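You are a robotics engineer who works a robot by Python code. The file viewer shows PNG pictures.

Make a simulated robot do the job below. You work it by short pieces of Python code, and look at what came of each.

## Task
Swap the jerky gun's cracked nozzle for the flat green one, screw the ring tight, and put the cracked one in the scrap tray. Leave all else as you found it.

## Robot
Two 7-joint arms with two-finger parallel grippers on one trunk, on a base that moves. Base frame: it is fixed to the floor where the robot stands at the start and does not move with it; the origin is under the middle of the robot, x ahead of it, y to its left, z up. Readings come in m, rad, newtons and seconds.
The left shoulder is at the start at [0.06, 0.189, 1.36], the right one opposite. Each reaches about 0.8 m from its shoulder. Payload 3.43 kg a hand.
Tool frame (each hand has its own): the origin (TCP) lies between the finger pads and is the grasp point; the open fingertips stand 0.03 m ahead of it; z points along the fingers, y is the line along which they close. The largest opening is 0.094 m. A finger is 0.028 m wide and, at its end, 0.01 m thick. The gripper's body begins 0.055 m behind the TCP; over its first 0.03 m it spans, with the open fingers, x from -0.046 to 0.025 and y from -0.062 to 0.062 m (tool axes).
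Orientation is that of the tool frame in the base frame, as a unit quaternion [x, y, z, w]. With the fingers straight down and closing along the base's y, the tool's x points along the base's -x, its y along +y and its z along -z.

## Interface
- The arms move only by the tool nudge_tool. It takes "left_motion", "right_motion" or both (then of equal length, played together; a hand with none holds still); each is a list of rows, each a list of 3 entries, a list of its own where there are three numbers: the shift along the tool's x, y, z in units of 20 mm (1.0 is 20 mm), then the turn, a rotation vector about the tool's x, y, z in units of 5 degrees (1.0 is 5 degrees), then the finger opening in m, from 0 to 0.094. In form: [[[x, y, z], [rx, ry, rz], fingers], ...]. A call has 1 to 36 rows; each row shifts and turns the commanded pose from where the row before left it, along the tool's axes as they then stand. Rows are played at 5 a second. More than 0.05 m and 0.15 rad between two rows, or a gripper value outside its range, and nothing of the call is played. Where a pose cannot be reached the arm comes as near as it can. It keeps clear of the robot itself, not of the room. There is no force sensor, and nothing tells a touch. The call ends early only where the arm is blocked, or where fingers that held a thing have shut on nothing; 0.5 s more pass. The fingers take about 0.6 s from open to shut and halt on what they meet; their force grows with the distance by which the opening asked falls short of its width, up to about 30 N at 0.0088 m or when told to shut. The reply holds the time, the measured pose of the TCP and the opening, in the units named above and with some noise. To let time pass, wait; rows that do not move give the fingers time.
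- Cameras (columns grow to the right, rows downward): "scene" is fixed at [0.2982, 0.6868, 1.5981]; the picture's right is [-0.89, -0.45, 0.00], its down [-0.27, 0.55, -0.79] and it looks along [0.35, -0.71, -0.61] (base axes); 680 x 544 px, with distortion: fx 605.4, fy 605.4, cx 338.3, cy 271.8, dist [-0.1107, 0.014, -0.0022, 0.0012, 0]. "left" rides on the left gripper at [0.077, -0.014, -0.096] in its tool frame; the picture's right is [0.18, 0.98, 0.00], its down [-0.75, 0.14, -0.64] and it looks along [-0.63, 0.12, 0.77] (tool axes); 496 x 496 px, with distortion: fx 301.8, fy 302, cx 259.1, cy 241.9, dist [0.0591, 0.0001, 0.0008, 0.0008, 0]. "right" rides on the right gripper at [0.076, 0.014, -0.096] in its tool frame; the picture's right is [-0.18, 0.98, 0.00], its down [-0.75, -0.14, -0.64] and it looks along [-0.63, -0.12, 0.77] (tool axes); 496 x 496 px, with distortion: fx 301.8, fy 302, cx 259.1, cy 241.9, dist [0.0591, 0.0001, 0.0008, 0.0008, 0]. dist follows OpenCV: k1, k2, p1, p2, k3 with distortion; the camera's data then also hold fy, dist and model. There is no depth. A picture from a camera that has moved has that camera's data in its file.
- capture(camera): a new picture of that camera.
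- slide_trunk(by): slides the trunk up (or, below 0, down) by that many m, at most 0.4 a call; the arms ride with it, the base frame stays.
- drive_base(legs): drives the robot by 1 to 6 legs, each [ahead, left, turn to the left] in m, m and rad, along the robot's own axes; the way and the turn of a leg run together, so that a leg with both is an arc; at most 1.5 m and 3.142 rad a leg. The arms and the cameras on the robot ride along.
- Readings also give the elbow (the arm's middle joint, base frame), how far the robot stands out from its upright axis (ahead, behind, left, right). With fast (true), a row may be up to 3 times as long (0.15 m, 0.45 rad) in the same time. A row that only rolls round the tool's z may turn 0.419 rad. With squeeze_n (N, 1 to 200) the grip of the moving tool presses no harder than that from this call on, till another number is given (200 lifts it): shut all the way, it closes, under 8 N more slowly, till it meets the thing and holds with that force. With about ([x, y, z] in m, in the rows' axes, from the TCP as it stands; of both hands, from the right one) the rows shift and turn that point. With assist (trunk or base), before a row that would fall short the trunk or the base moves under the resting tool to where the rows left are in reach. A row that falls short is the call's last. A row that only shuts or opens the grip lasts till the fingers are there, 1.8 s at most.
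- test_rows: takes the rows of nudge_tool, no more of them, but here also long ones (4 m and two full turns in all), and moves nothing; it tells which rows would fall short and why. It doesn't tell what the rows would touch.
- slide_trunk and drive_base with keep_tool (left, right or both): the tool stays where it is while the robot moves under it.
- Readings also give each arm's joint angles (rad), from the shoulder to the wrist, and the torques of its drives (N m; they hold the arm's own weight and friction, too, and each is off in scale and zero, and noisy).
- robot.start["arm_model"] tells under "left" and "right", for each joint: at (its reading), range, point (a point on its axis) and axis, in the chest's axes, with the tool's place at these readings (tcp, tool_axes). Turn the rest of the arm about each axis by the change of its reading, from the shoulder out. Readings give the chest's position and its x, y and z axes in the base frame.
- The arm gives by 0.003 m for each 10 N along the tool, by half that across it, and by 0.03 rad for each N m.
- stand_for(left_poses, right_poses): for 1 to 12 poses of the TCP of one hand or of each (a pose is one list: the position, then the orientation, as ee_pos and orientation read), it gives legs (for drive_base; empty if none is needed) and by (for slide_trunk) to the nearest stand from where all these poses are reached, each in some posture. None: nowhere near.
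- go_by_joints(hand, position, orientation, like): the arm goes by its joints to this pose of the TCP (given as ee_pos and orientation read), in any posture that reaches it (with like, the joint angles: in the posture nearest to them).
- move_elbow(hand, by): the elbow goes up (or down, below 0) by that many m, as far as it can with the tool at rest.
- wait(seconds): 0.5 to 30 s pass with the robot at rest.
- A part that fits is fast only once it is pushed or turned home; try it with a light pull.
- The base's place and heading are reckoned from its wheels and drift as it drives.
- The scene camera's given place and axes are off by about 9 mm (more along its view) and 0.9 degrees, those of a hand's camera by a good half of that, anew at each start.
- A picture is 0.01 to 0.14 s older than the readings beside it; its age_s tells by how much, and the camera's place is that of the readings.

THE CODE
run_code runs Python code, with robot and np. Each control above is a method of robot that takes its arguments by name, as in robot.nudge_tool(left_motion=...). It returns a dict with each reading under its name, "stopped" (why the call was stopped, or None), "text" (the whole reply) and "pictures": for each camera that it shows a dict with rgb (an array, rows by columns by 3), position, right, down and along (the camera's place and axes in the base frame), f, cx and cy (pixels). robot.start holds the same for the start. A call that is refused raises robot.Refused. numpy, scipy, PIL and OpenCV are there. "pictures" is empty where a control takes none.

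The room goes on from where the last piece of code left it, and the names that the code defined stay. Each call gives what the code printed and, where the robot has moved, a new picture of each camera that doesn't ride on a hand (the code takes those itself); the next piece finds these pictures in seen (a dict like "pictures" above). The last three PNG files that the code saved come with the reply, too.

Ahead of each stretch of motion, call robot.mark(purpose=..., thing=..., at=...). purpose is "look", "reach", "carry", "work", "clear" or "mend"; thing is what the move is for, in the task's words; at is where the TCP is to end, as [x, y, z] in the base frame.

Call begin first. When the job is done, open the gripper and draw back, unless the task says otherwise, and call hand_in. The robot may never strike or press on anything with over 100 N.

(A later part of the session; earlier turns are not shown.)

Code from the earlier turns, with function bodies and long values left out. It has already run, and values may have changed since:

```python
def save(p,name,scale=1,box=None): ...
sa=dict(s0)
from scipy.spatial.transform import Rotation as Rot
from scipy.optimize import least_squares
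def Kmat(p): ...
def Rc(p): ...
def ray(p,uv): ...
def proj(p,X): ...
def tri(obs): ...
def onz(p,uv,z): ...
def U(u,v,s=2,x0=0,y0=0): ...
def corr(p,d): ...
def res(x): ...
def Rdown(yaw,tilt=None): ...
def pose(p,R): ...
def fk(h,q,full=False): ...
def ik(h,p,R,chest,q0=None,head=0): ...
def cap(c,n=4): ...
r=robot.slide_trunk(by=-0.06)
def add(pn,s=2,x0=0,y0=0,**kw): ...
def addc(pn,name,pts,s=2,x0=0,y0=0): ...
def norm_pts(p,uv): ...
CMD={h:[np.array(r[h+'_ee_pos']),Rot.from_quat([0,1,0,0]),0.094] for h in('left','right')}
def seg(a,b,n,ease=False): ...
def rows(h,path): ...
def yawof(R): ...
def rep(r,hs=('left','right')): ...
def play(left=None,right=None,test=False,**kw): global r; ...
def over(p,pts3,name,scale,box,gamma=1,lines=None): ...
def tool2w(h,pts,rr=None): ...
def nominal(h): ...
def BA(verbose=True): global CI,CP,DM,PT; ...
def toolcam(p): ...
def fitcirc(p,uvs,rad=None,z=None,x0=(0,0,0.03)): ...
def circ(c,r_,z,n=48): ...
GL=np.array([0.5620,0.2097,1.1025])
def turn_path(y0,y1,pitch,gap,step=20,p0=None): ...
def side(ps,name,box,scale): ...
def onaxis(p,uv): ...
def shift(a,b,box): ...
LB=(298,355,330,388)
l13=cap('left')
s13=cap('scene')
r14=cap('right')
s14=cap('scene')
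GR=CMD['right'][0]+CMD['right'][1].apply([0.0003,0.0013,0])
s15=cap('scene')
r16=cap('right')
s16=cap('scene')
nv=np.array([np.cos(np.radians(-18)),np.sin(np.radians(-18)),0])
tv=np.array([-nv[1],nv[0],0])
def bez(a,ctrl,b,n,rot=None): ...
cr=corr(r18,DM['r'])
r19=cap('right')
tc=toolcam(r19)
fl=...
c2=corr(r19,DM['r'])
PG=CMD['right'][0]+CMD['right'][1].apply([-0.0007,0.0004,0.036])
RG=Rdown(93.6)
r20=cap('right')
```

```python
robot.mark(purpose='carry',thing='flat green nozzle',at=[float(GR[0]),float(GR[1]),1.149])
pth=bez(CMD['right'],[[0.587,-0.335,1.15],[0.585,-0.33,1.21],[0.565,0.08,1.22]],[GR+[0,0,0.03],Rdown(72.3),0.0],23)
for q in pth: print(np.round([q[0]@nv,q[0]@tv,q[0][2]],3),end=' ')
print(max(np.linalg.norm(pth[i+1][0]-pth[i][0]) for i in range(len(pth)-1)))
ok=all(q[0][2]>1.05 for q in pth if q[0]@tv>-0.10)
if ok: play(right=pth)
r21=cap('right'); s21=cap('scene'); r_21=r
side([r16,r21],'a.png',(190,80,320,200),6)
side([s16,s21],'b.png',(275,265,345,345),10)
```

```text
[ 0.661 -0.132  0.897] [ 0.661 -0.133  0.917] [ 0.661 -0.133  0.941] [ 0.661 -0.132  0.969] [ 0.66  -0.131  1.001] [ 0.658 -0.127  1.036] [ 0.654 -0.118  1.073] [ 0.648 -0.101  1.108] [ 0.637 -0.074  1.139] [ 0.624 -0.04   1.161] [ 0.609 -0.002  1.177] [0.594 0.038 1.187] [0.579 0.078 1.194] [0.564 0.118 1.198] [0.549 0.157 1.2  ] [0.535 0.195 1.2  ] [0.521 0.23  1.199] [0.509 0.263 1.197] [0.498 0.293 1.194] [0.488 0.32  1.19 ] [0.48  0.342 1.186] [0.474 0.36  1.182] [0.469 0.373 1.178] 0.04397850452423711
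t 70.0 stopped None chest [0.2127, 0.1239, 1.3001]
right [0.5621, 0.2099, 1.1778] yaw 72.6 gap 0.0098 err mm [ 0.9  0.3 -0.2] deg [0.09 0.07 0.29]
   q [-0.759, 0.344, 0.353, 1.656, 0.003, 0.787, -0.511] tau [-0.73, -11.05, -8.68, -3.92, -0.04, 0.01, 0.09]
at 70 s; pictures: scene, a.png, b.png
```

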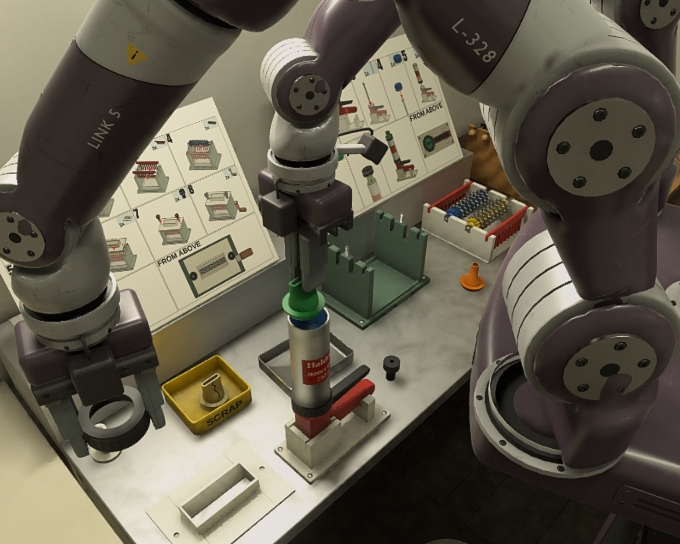

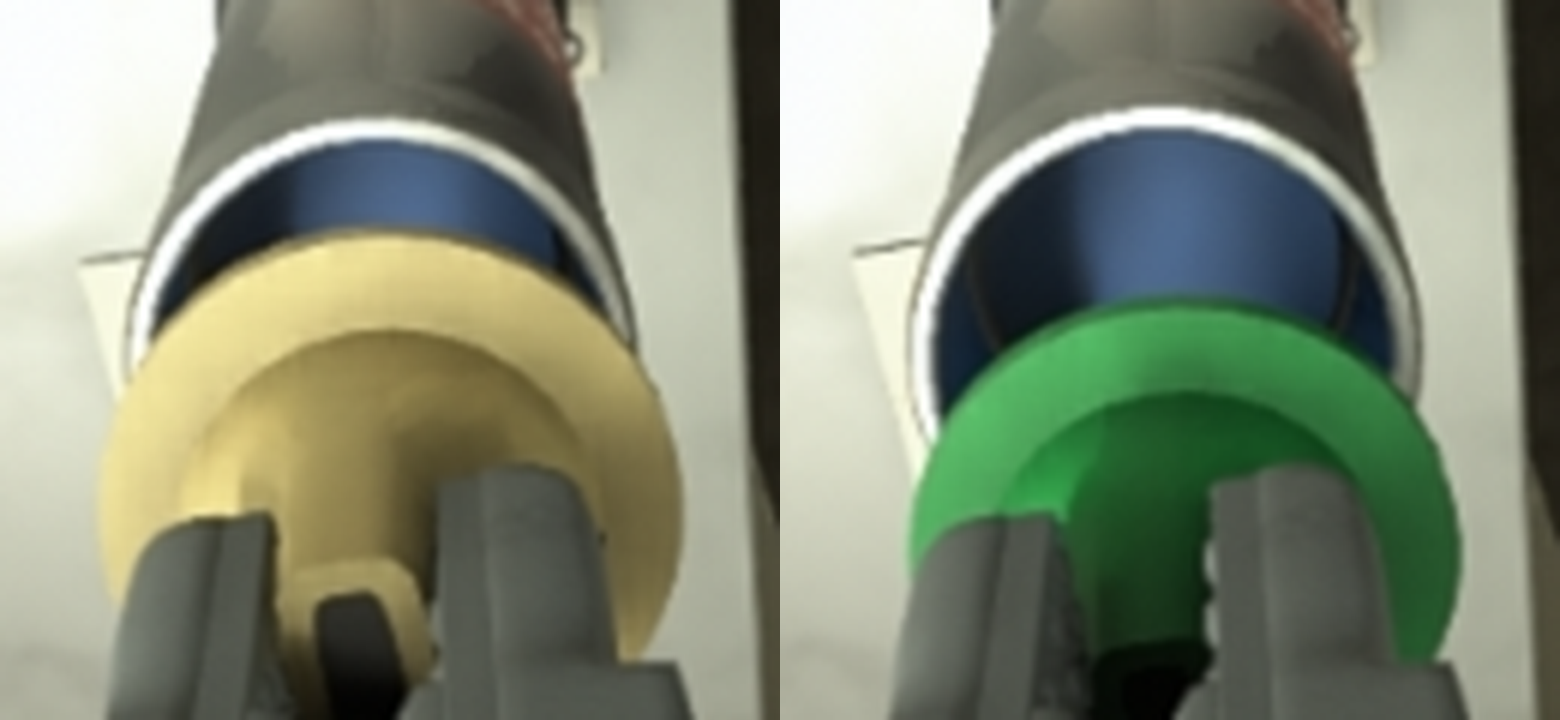

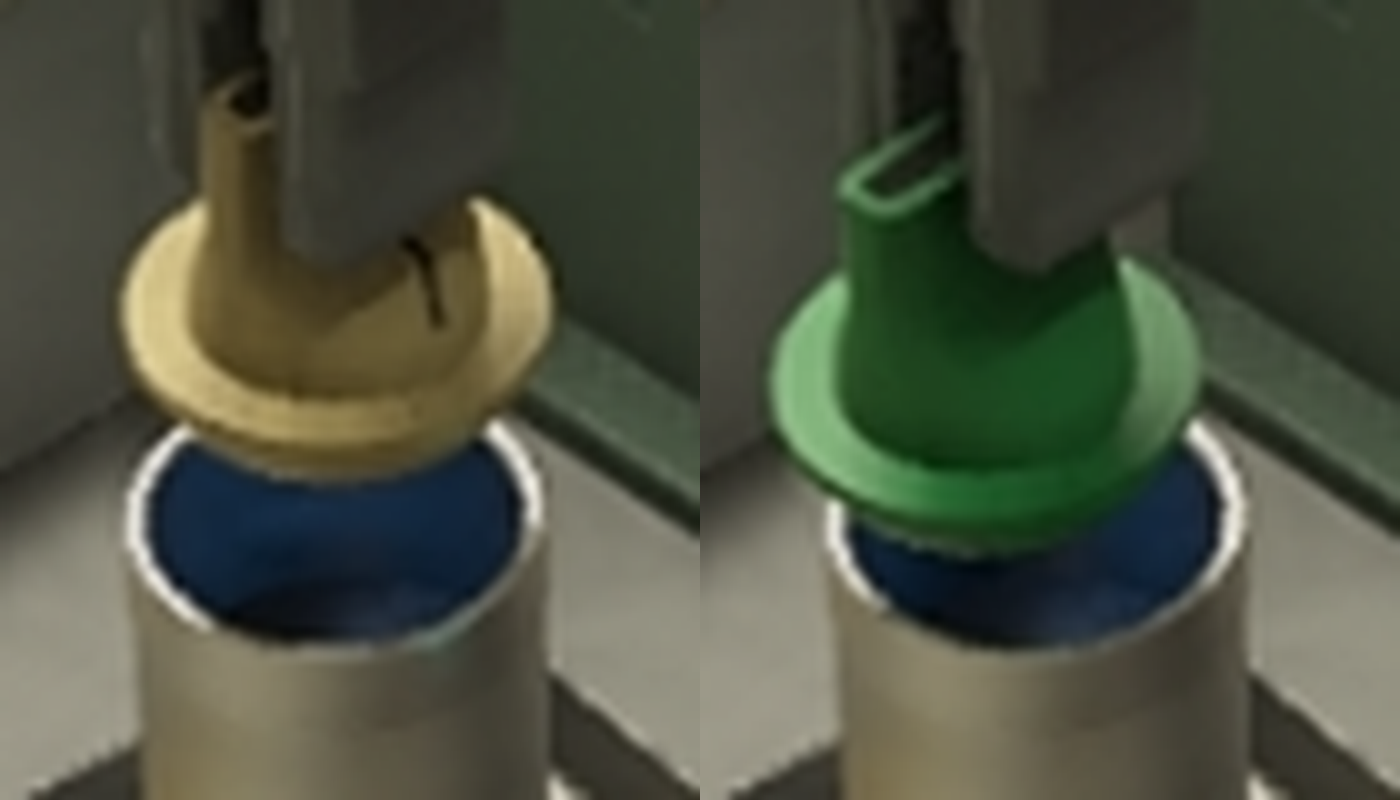

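```python
r21=cap('right'); s21=cap('scene',8)
over(r21,None,'a.png',7,(190,85,320,275),0.6)
over(s21,None,'b.png',16,(275,268,340,335),0.7)
side([sa,s21],'c.png',(305,170,520,335),4)
```

```text
at 70 s; pictures: a.png, b.png, c.png
```

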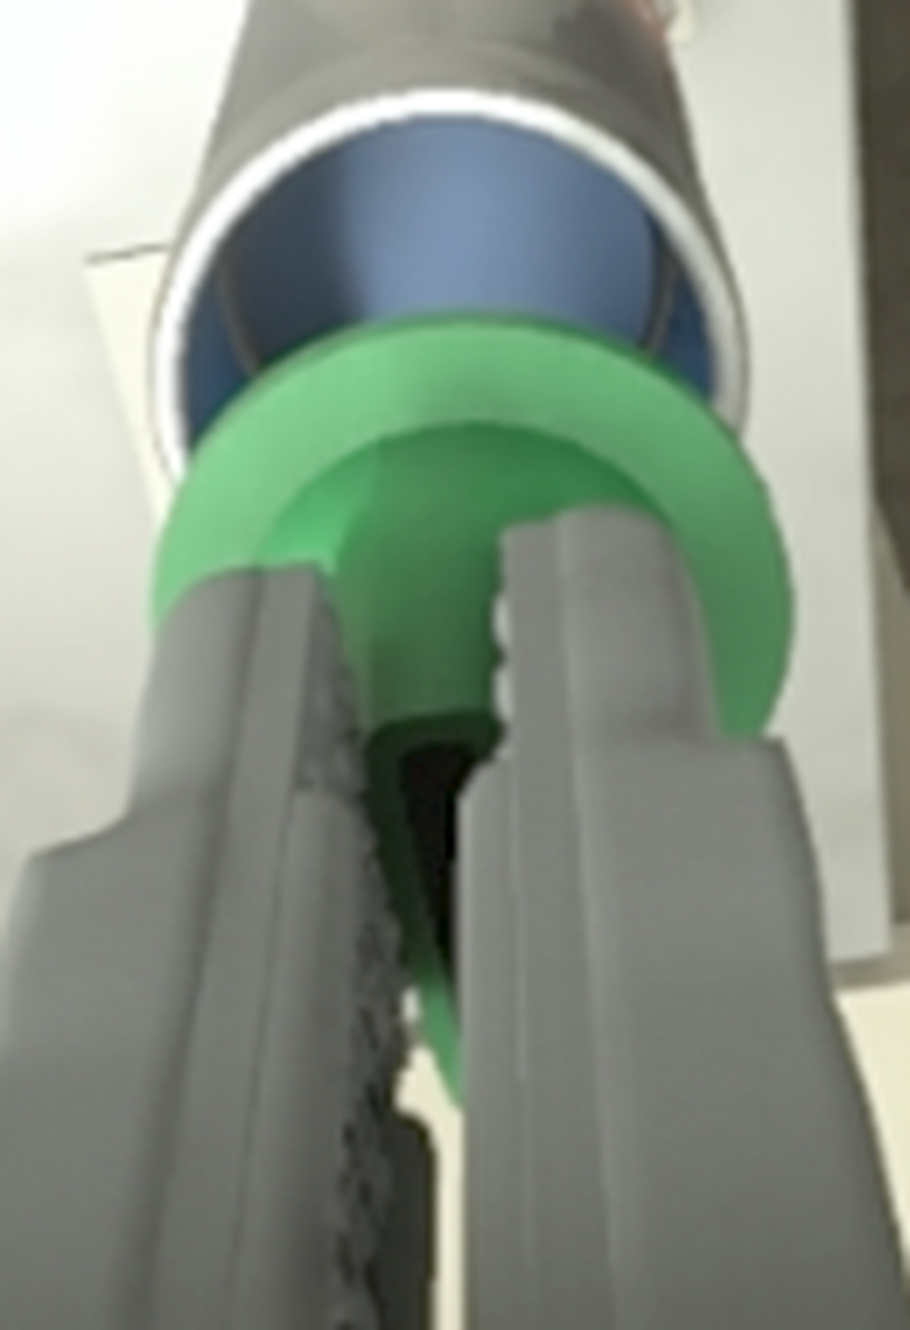

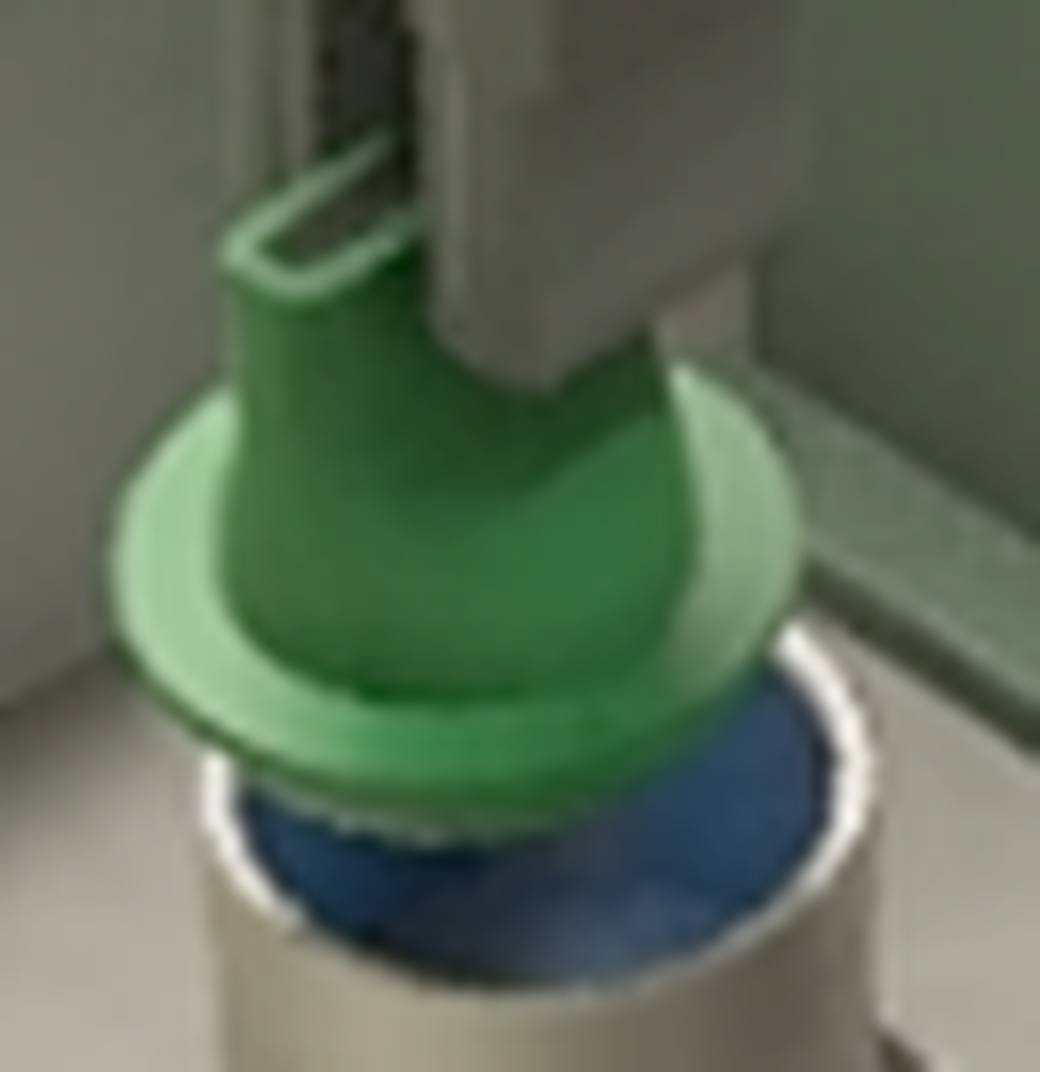

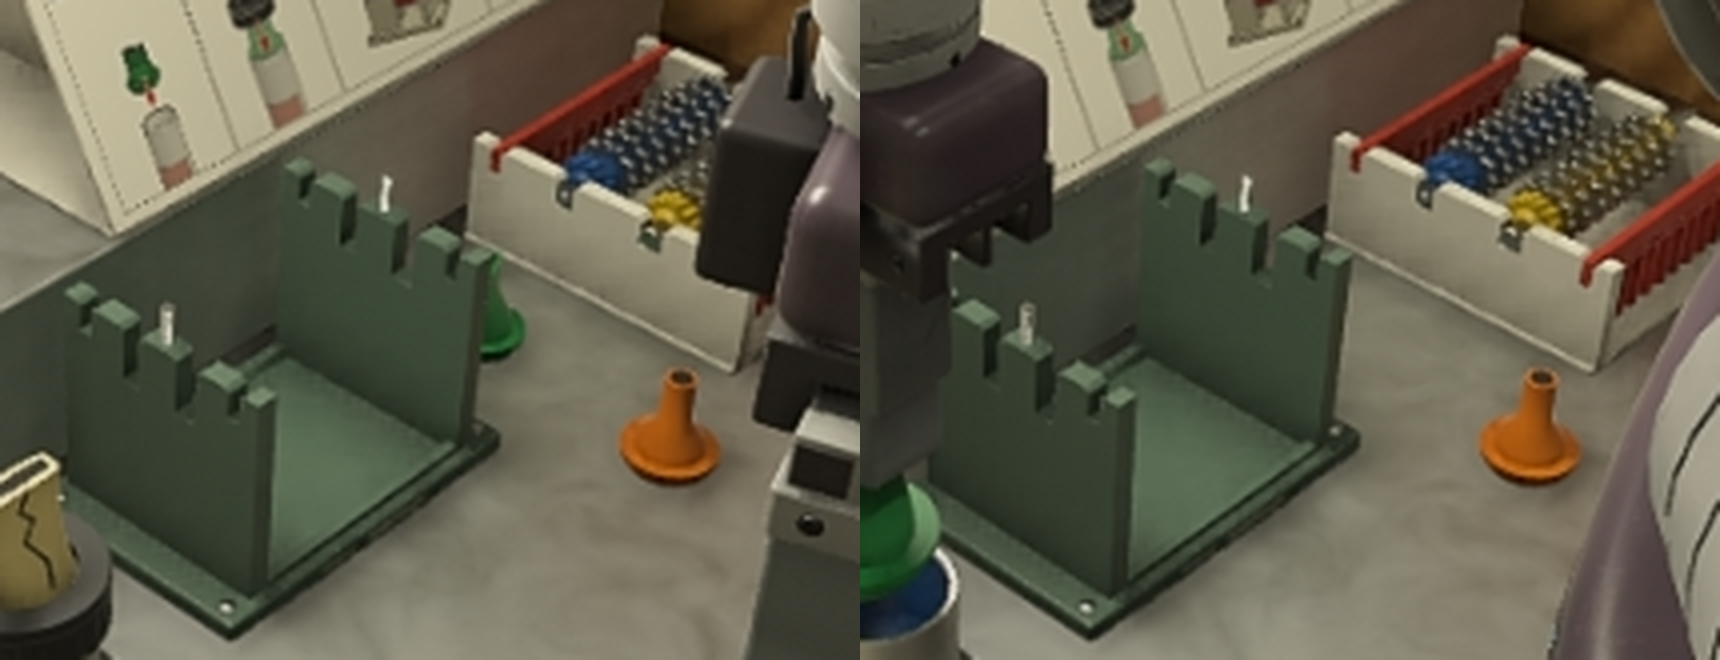

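```python
def scene_in_tool(rr,h):
    R=Rot.from_quat(rr[h+'_orientation']).inv(); q=dict(CP['s0']); q['position']=R.apply(q['position']-np.array(rr[h+'_ee_pos']))
    for k in('right','down','along'): q[k]=R.apply(q[k])
    return q
def cres(rays,c,n,rad,off=0):
    X=np.array([o+off+d*((c-o-off)@n)/(d@n) for o,d in rays]); return np.linalg.norm(X-c,axis=1)-rad
def pres(ry,X,off=0):
    o,d=ry; v=X-o-off; return v-d*(v@d)
def fit_inhand(p,rr,h_fl,h_in,h_rim,h_end,s_fl,s_rim,s_end,zb):
    tc=toolcam(p); st=scene_in_tool(rr,'right')
    RY=lambda c,pts:[ray(c,u) for u in pts]
    a,a2,b,c_,d=RY(tc,h_fl),RY(tc,h_in),RY(tc,h_rim),RY(st,s_fl),RY(st,s_rim); e1=ray(tc,h_end); e2=ray(st,s_end)
    def f(x):
        c=x[:3];R=Rot.from_rotvec(x[3:6]);n=R.apply([0,0,1]);B=x[6:9];off=x[9:12];z=np.array([0,0,1.])
        return np.r_[cres(a,c,n,0.0247),cres(a2,c,n,x[13]),cres(b,B,z,x[12]),cres(c_,c,n,0.0247,off)*.6,cres(d,B,z,x[12],off)*.6,
            pres(e1,c+R.apply([0.0142,0,-0.0365])),pres(e2,c+R.apply([-0.0142,0,-0.0365]),off)*.6,off*0.25,(B[2]-zb)*0.3]/0.00025
    s=least_squares(f,np.r_[-0.008,0,0.055,0,0,0,0,0,zb,0,0,0,0.0225,0.0175],x_scale=0.01)
    sd=np.sqrt(np.diag(np.linalg.inv(s.jac.T@s.jac)))
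    print('flange',s.x[:3],sd[:3],'rot',np.degrees(s.x[3:6]),np.degrees(sd[3:6]),'\nbarrel',s.x[6:9],sd[6:9],'off',s.x[9:12],'r',s.x[12:],'rms',np.sqrt(np.mean(s.fun**2)))
    return s.x
H=lambda L:[U(u,v,7,190,85) for u,v in L]; S=lambda L:[U(u,v,16,275,268) for u,v in L]
xi=fit_inhand(r21,r_21,H([(152,610),(165,520),(215,430),(330,352),(480,324),(620,352),(735,440),(785,550),(793,620),(775,720)]),
 H([(262,545),(320,468),(400,430),(480,421),(570,441),(650,495)]),
 H([(183,400),(200,290),(270,185),(360,130),(450,115),(550,138),(650,215),(705,320),(714,380)]),H([(440,743)])[0],
 S([(112,570),(140,480),(215,395),(135,650),(230,735),(440,785),(620,745),(750,655),(803,535),(780,445),(700,372)]),
 S([(236,810),(270,885),(400,972),(540,985),(700,948),(800,865),(836,780),(815,705)]),S([(268,257)])[0],1.1778-1.095)
```

```text
flange [-0.0066  0.0003  0.0555] [0.0002 0.0001 0.0005] rot [-0.1102  2.3606  1.6367] [0.3624 0.3467 1.1206] 
barrel [ 0.0007 -0.0004  0.0838] [0.0002 0.0001 0.0005] off [ 0.0011 -0.0004  0.0004] r [0.0224 0.0176] rms 0.7234604684827899
at 70 s; pictures: none, as the robot has not moved
```

```python
def target(xi,h_above,use_tilt=True):
    P,R,_=CMD['right']; B=P+R.apply(xi[6:9])
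    Rn=R*Rot.from_rotvec([xi[3],xi[4],0]); n=Rn.apply([0,0,1]); ax=np.cross(n,[0,0,-1])
    R2=Rot.from_rotvec(ax)*R if use_tilt else R
    return [B+[0,0,h_above]-R2.apply(xi[:3]),R2,0.0],B
T,Bc=target(xi,0.0095+0.003); print(T[0],Bc)
robot.mark(purpose='carry',thing='flat green nozzle',at=[float(T[0][0]),float(T[0][1]),float(T[0][2]-0.0105)])
play(right=bez(CMD['right'],[[T[0][0],T[0][1],CMD['right'][0][2]-0.004]],T,3))
r22=cap('right'); s22=cap('scene',8); r_22=r
over(r22,None,'a.png',7,(190,85,320,275),0.6)
over(s22,None,'b.png',16,(275,268,340,335),0.7)
```

```text
[0.5588 0.2003 1.1619] [0.5613 0.2088 1.0942]
t 71.0 stopped None chest [0.2129, 0.1239, 1.3001]
right [0.5598, 0.1987, 1.1621] yaw 72.3 gap 0.0098 err mm [ 1.  -1.6  0.2] deg [-0.37  0.04  0.04]
   q [-0.738, 0.318, 0.396, 1.714, 0.026, 0.679, -0.543] tau [-0.42, -11.02, -8.43, -3.58, 0.06, -0.09, 0.0]
at 71 s; pictures: scene, a.png, b.png
```

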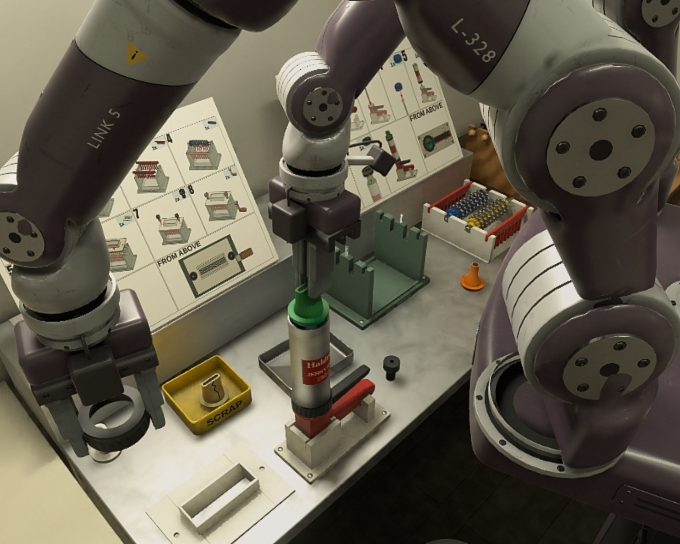

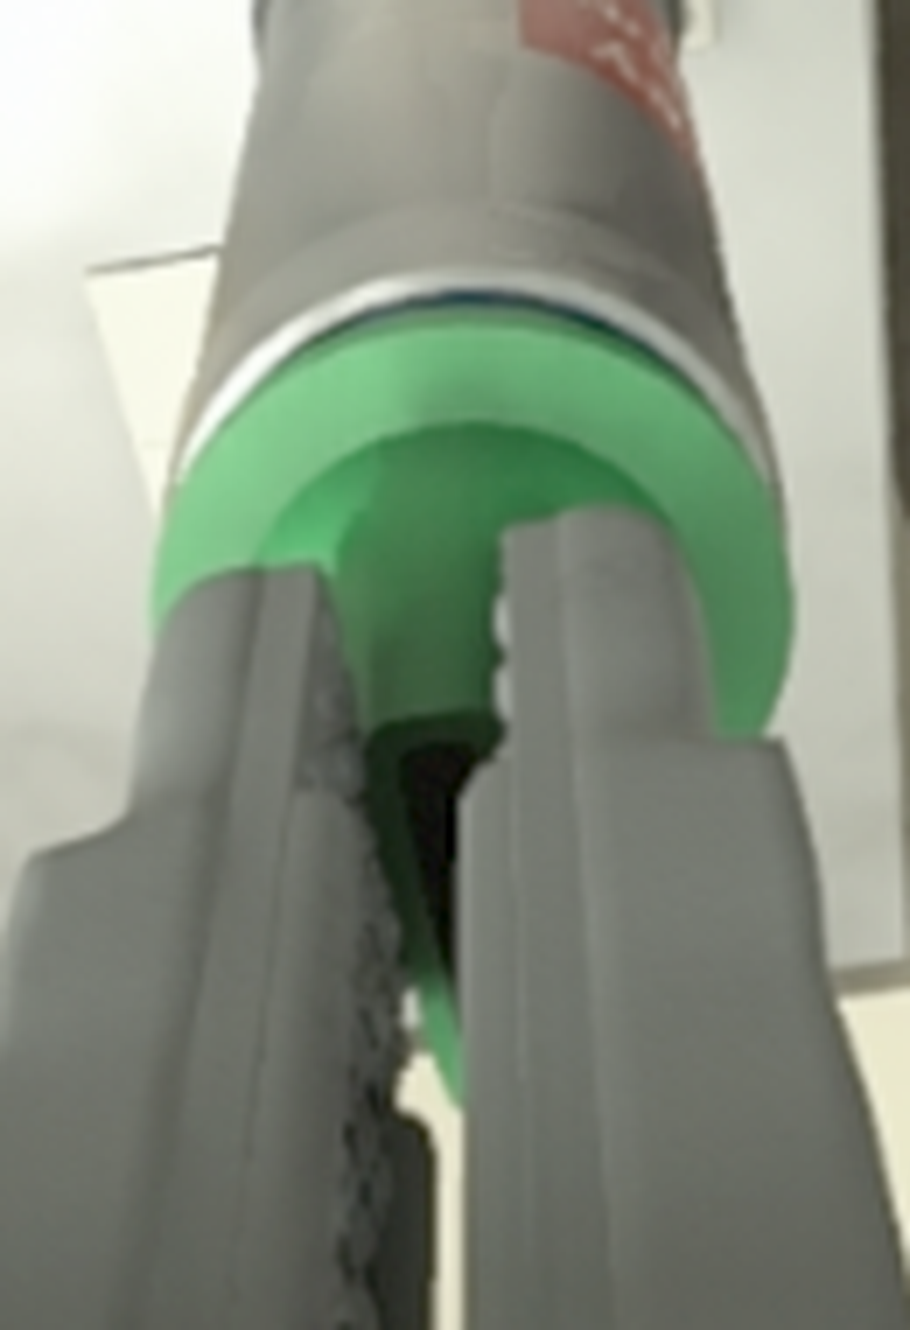

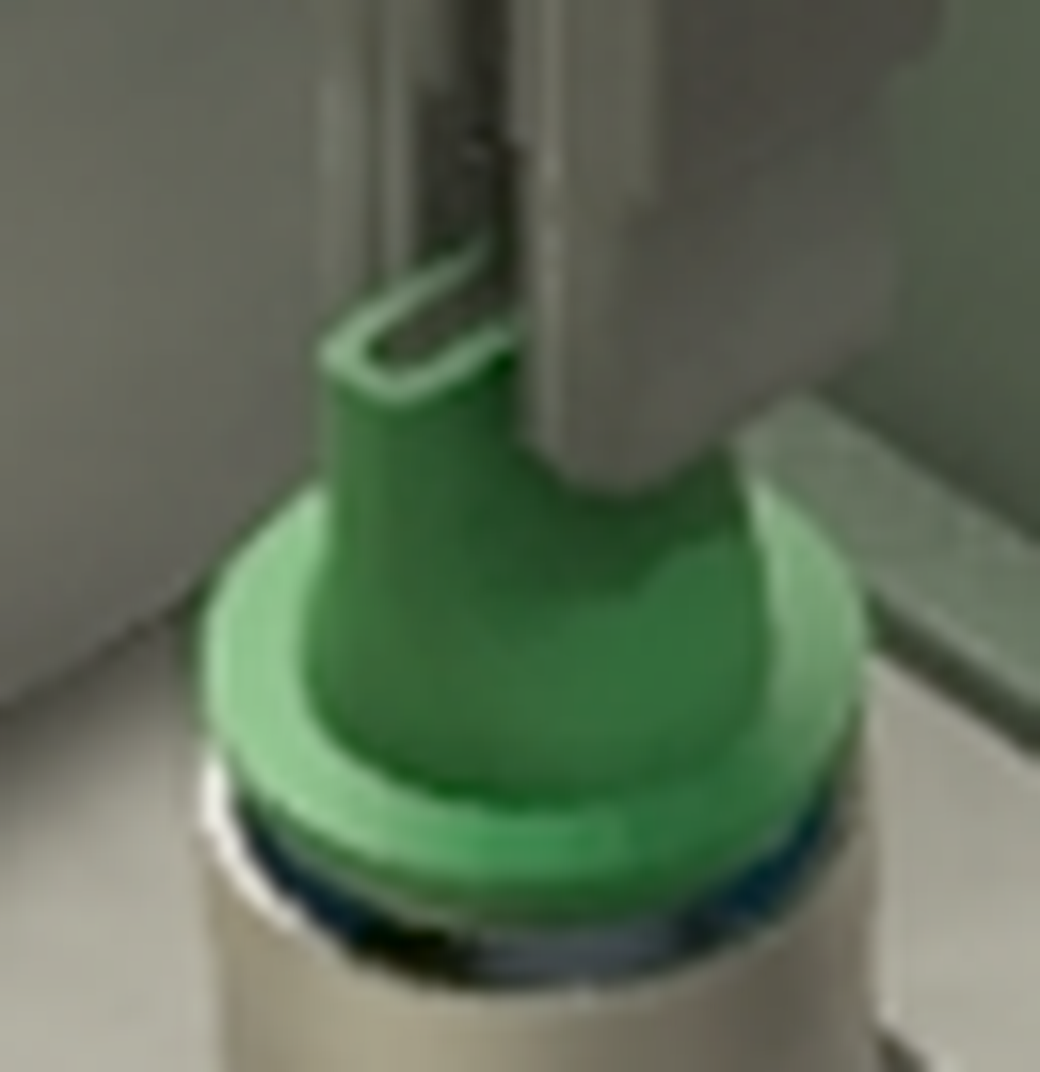

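```python
tc=toolcam(r22); st=scene_in_tool(r_22,'right'); Rm=Rot.from_quat(r_22['right_orientation']); zdn=Rm.inv().apply([0,0,-1])
b=[ray(tc,u) for u in H([(215,432),(300,352),(380,308),(480,291),(600,316),(690,378),(745,450)])]
d=[ray(st,u) for u in S([(236,810),(270,885),(400,972),(540,985),(700,948),(800,865),(835,795)])]
c_=[ray(st,u) for u in S([(203,665),(225,585),(310,492),(230,750),(330,835),(520,877),(700,835),(820,750),(863,640),(835,555),(770,485)])]
nn=Rot.from_rotvec(xi[3:6]).apply([0,0,1])
s=least_squares(lambda x:np.r_[cres(b,x[:3],zdn,0.0224),cres(d,x[:3],zdn,0.0224,x[3:])*.6,cres(c_,xi[:3],nn,0.0247,x[3:])*.6,(x[3:]-xi[9:12])*0.25]/0.00025,np.r_[xi[:3]+zdn*0.0125,xi[9:12]],x_scale=0.01)
dW=Rm.apply(s.x[:3]-xi[:3]); print(dW,s.x,np.sqrt(np.mean(s.fun**2)))
```

```text
[-0.0002  0.0007 -0.0129] [-0.0067  0.0007  0.0684  0.0022 -0.0003 -0.0004] 1.0945714804868014
at 71 s; pictures: none, as the robot has not moved
```

```python
P,R,_=CMD['right']
pth=[[P+[-0.0002,0.0006,-dz],R,0.0] for dz in (0.002,0.005,0.008,0.0105,0.012)]
play(right=pth)
r23=cap('right'); s23=cap('scene',8); r_23=r
over(r23,None,'a.png',5,(190,85,320,275),0.6)
side([s15,s23],'b.png',(275,275,345,345),10)
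print(shift(sa,s23,LB))
```

```text
t 72.5 stopped None chest [0.2112, 0.1225, 1.3007]
right [0.5594, 0.2016, 1.1532] yaw 72.2 gap 0.0098 err mm [0.8 0.7 3.3] deg [-0.11  0.09 -0.12]
   q [-0.738, 0.337, 0.405, 1.707, 0.03, 0.658, -0.545] tau [-0.7, -7.65, -6.49, -2.72, -0.08, -0.45, 0.02]
(array([0.38, 0.44]), 0.982)
at 72 s; pictures: scene, a.png, b.png
```

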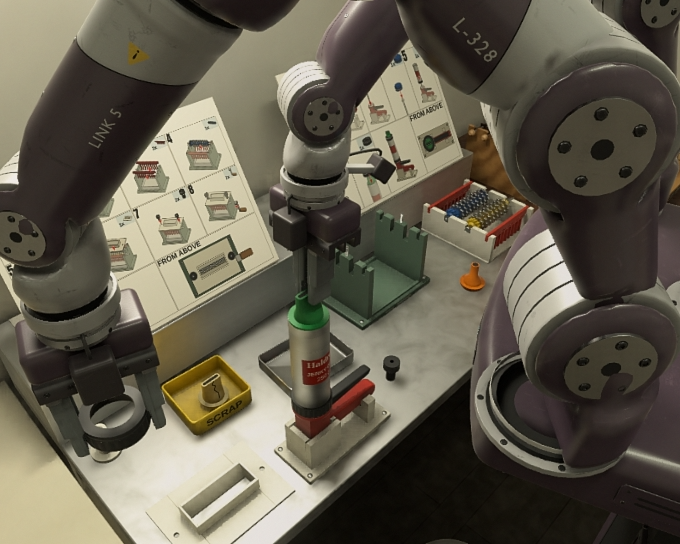

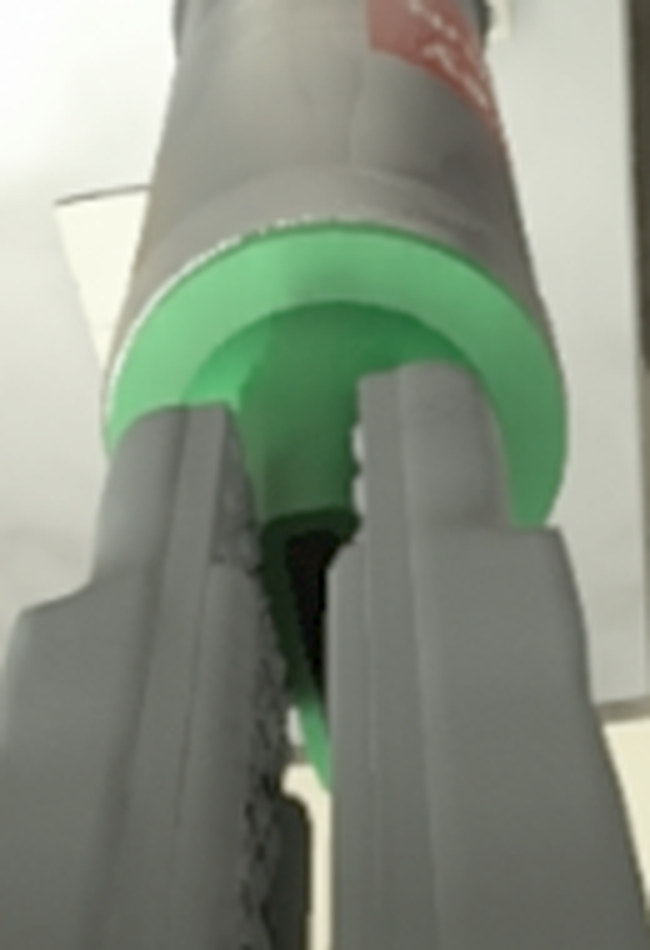

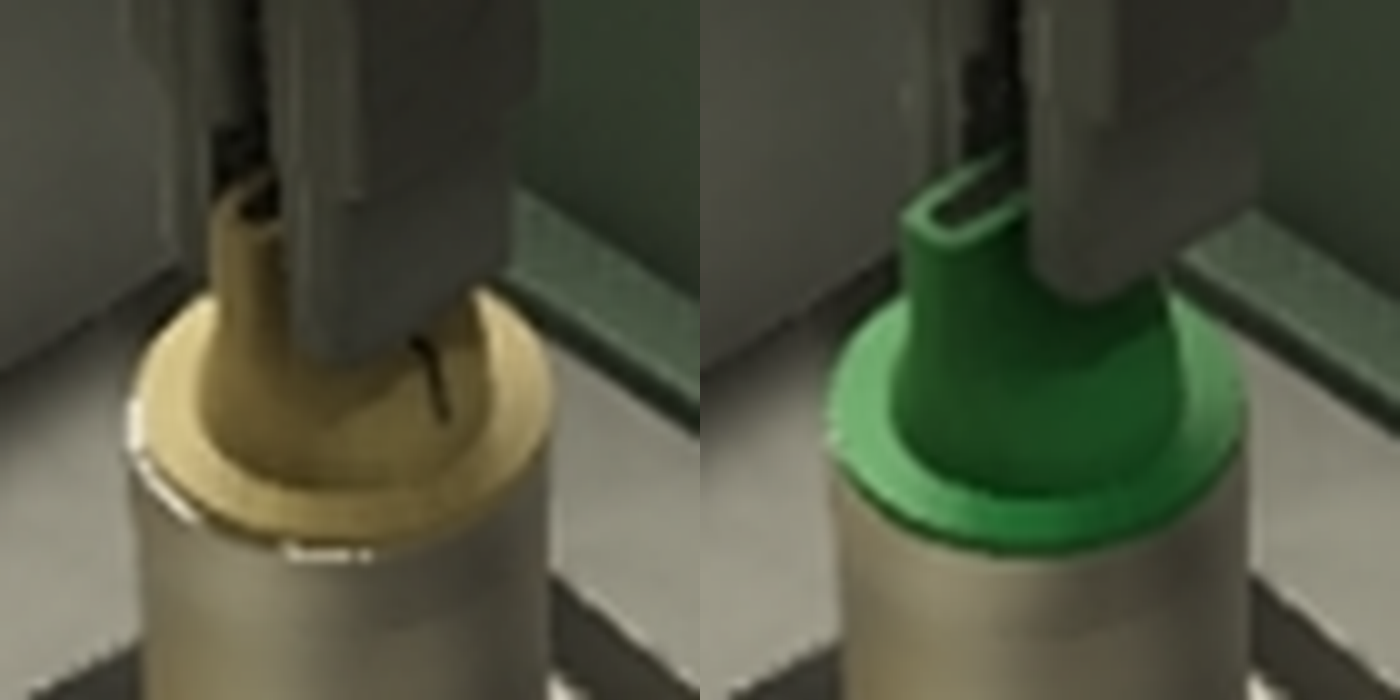

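```python
P,R,_=CMD['right']
robot.mark(purpose='clear',thing='flat green nozzle',at=[float(v) for v in P+[0,0,0.033]])
a=[P+[0,0,0.002],R,0.036]
play(right=[a,[P+[0,0,0.003],R,0.036],[P+[0,0,0.004],R,0.036],[P+[0,0,0.016],R,0.036],[P+[0,0,0.033],R,0.036]]) if False else play(right=[[P,R,0.036],[P+[0,0,0.014],R,0.036],[P+[0,0,0.033],R,0.036]])
r24=cap('right'); s24=cap('scene',8); r_24=r
side([r14,r24],'a.png',(190,80,320,230),5)
side([s14,s24],'b.png',(275,265,345,345),10)
print(shift(sa,s24,LB))
```

```text
t 73.7 stopped None chest [0.2114, 0.1227, 1.3006]
right [0.5582, 0.2017, 1.1831] yaw 72.2 gap 0.0359 err mm [-0.4  0.8  0.2] deg [-0.11  0.09 -0.12]
   q [-0.74, 0.286, 0.368, 1.709, 0.026, 0.742, -0.539] tau [-0.06, -9.58, -8.43, -3.96, 0.02, -0.05, -0.02]
(array([0.32, 0.25]), 0.983)
at 74 s; pictures: scene, a.png, b.png
```

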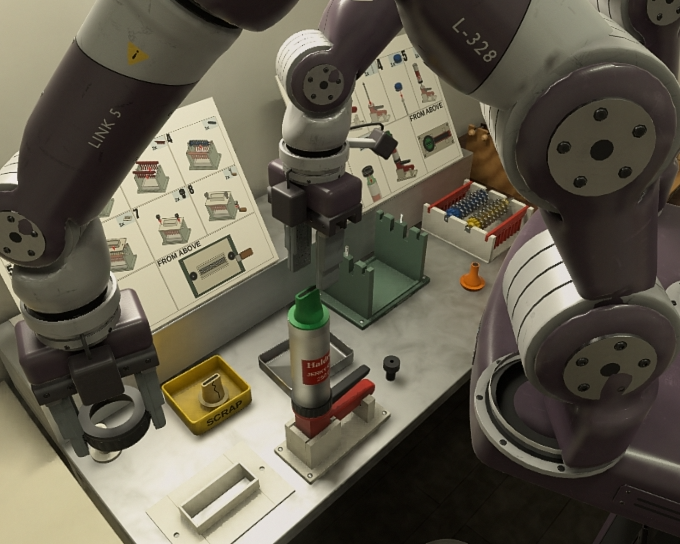

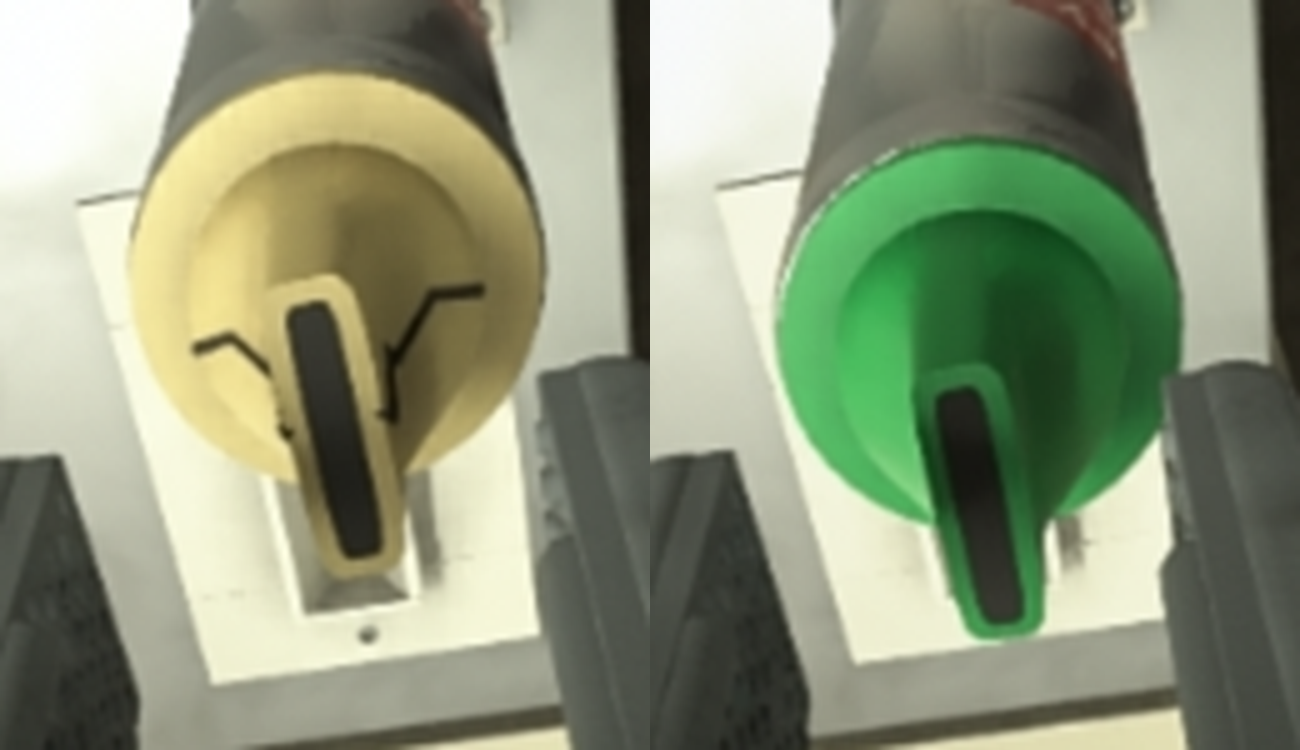

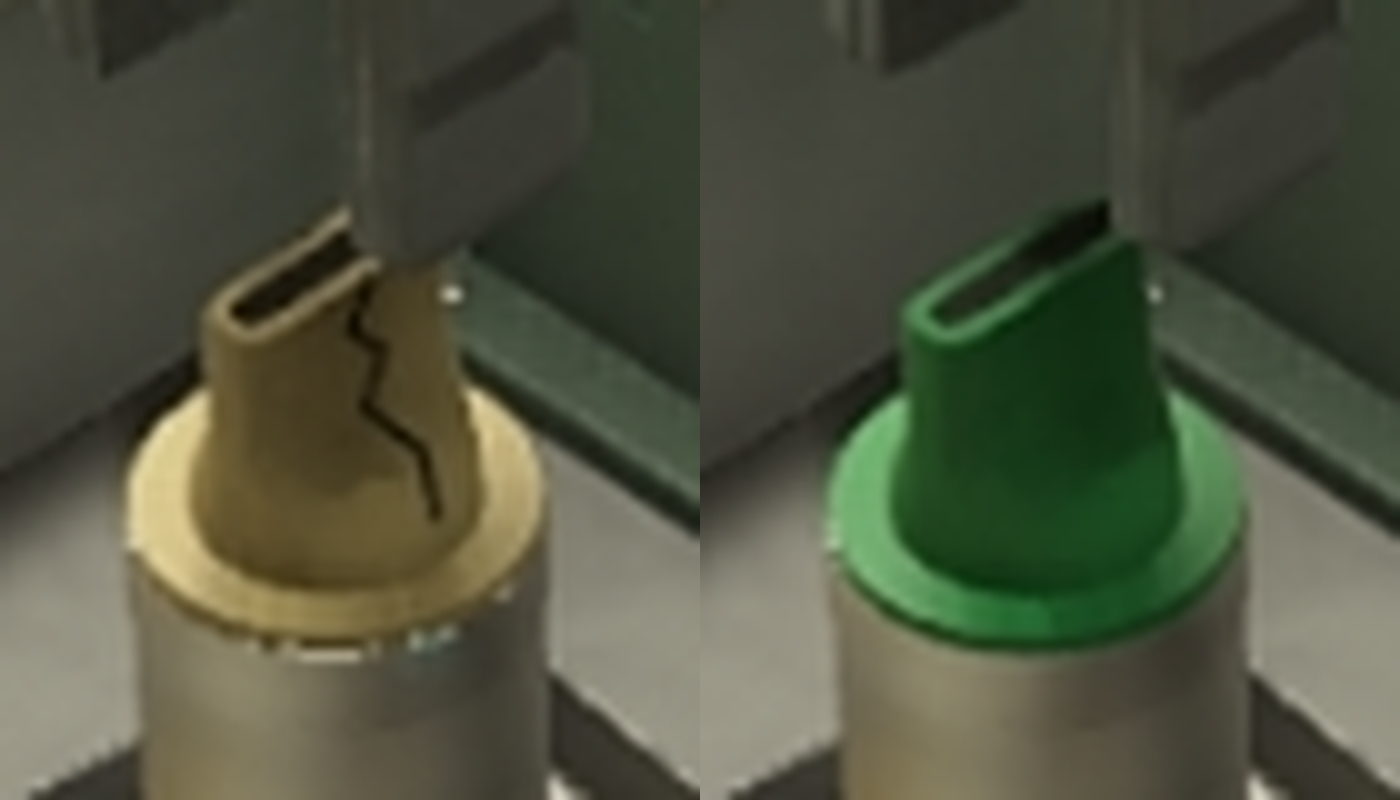

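```python
robot.mark(purpose='carry',thing='ring of the jerky gun',at=[0.5615,0.2095,1.112])
pr=seg(CMD['right'],[[0.53,-0.08,1.19],Rdown(72),0.094],9,True); pr+=[pr[-1]]
pl=seg(CMD['left'],[[GL[0],GL[1],1.177],Rdown(145),0.0],10,True)
play(left=pl,right=pr)
l25=cap('left'); s25=cap('scene',8); r_25=r
side([l13,l25],'a.png',(170,60,340,300),4)
side([s13,s25],'b.png',(270,230,350,345),8)
over(toolcam(l25),np.r_[circ([0,0],0.0293,0.002),circ([0,0],0.0195,0.002)],'c.png',7,(180,100,330,290),0.7)
```

```text
t 76.9 stopped None chest [0.2124, 0.1214, 1.3012]
left [0.5611, 0.208, 1.1786] yaw 145.0 gap 0.058 err mm [-0.9 -1.7  1.6] deg [ 0.14  0.07 -0.02]
   q [-0.337, 0.091, 0.4, 2.021, -0.002, 0.632, 2.866] tau [-0.75, -7.22, -6.99, -3.31, -0.07, -0.07, -0.05]
right [0.5292, -0.0808, 1.1889] yaw 72.3 gap 0.0939 err mm [-0.8 -0.8 -1.1] deg [-0.19 -0.13  0.27]
   q [0.052, -0.106, 0.466, 2.157, -0.003, 0.62, -1.311] tau [-0.75, -5.53, -6.37, -3.14, -0.01, -0.04, 0.01]
at 77 s; pictures: scene, a.png, b.png, c.png
```

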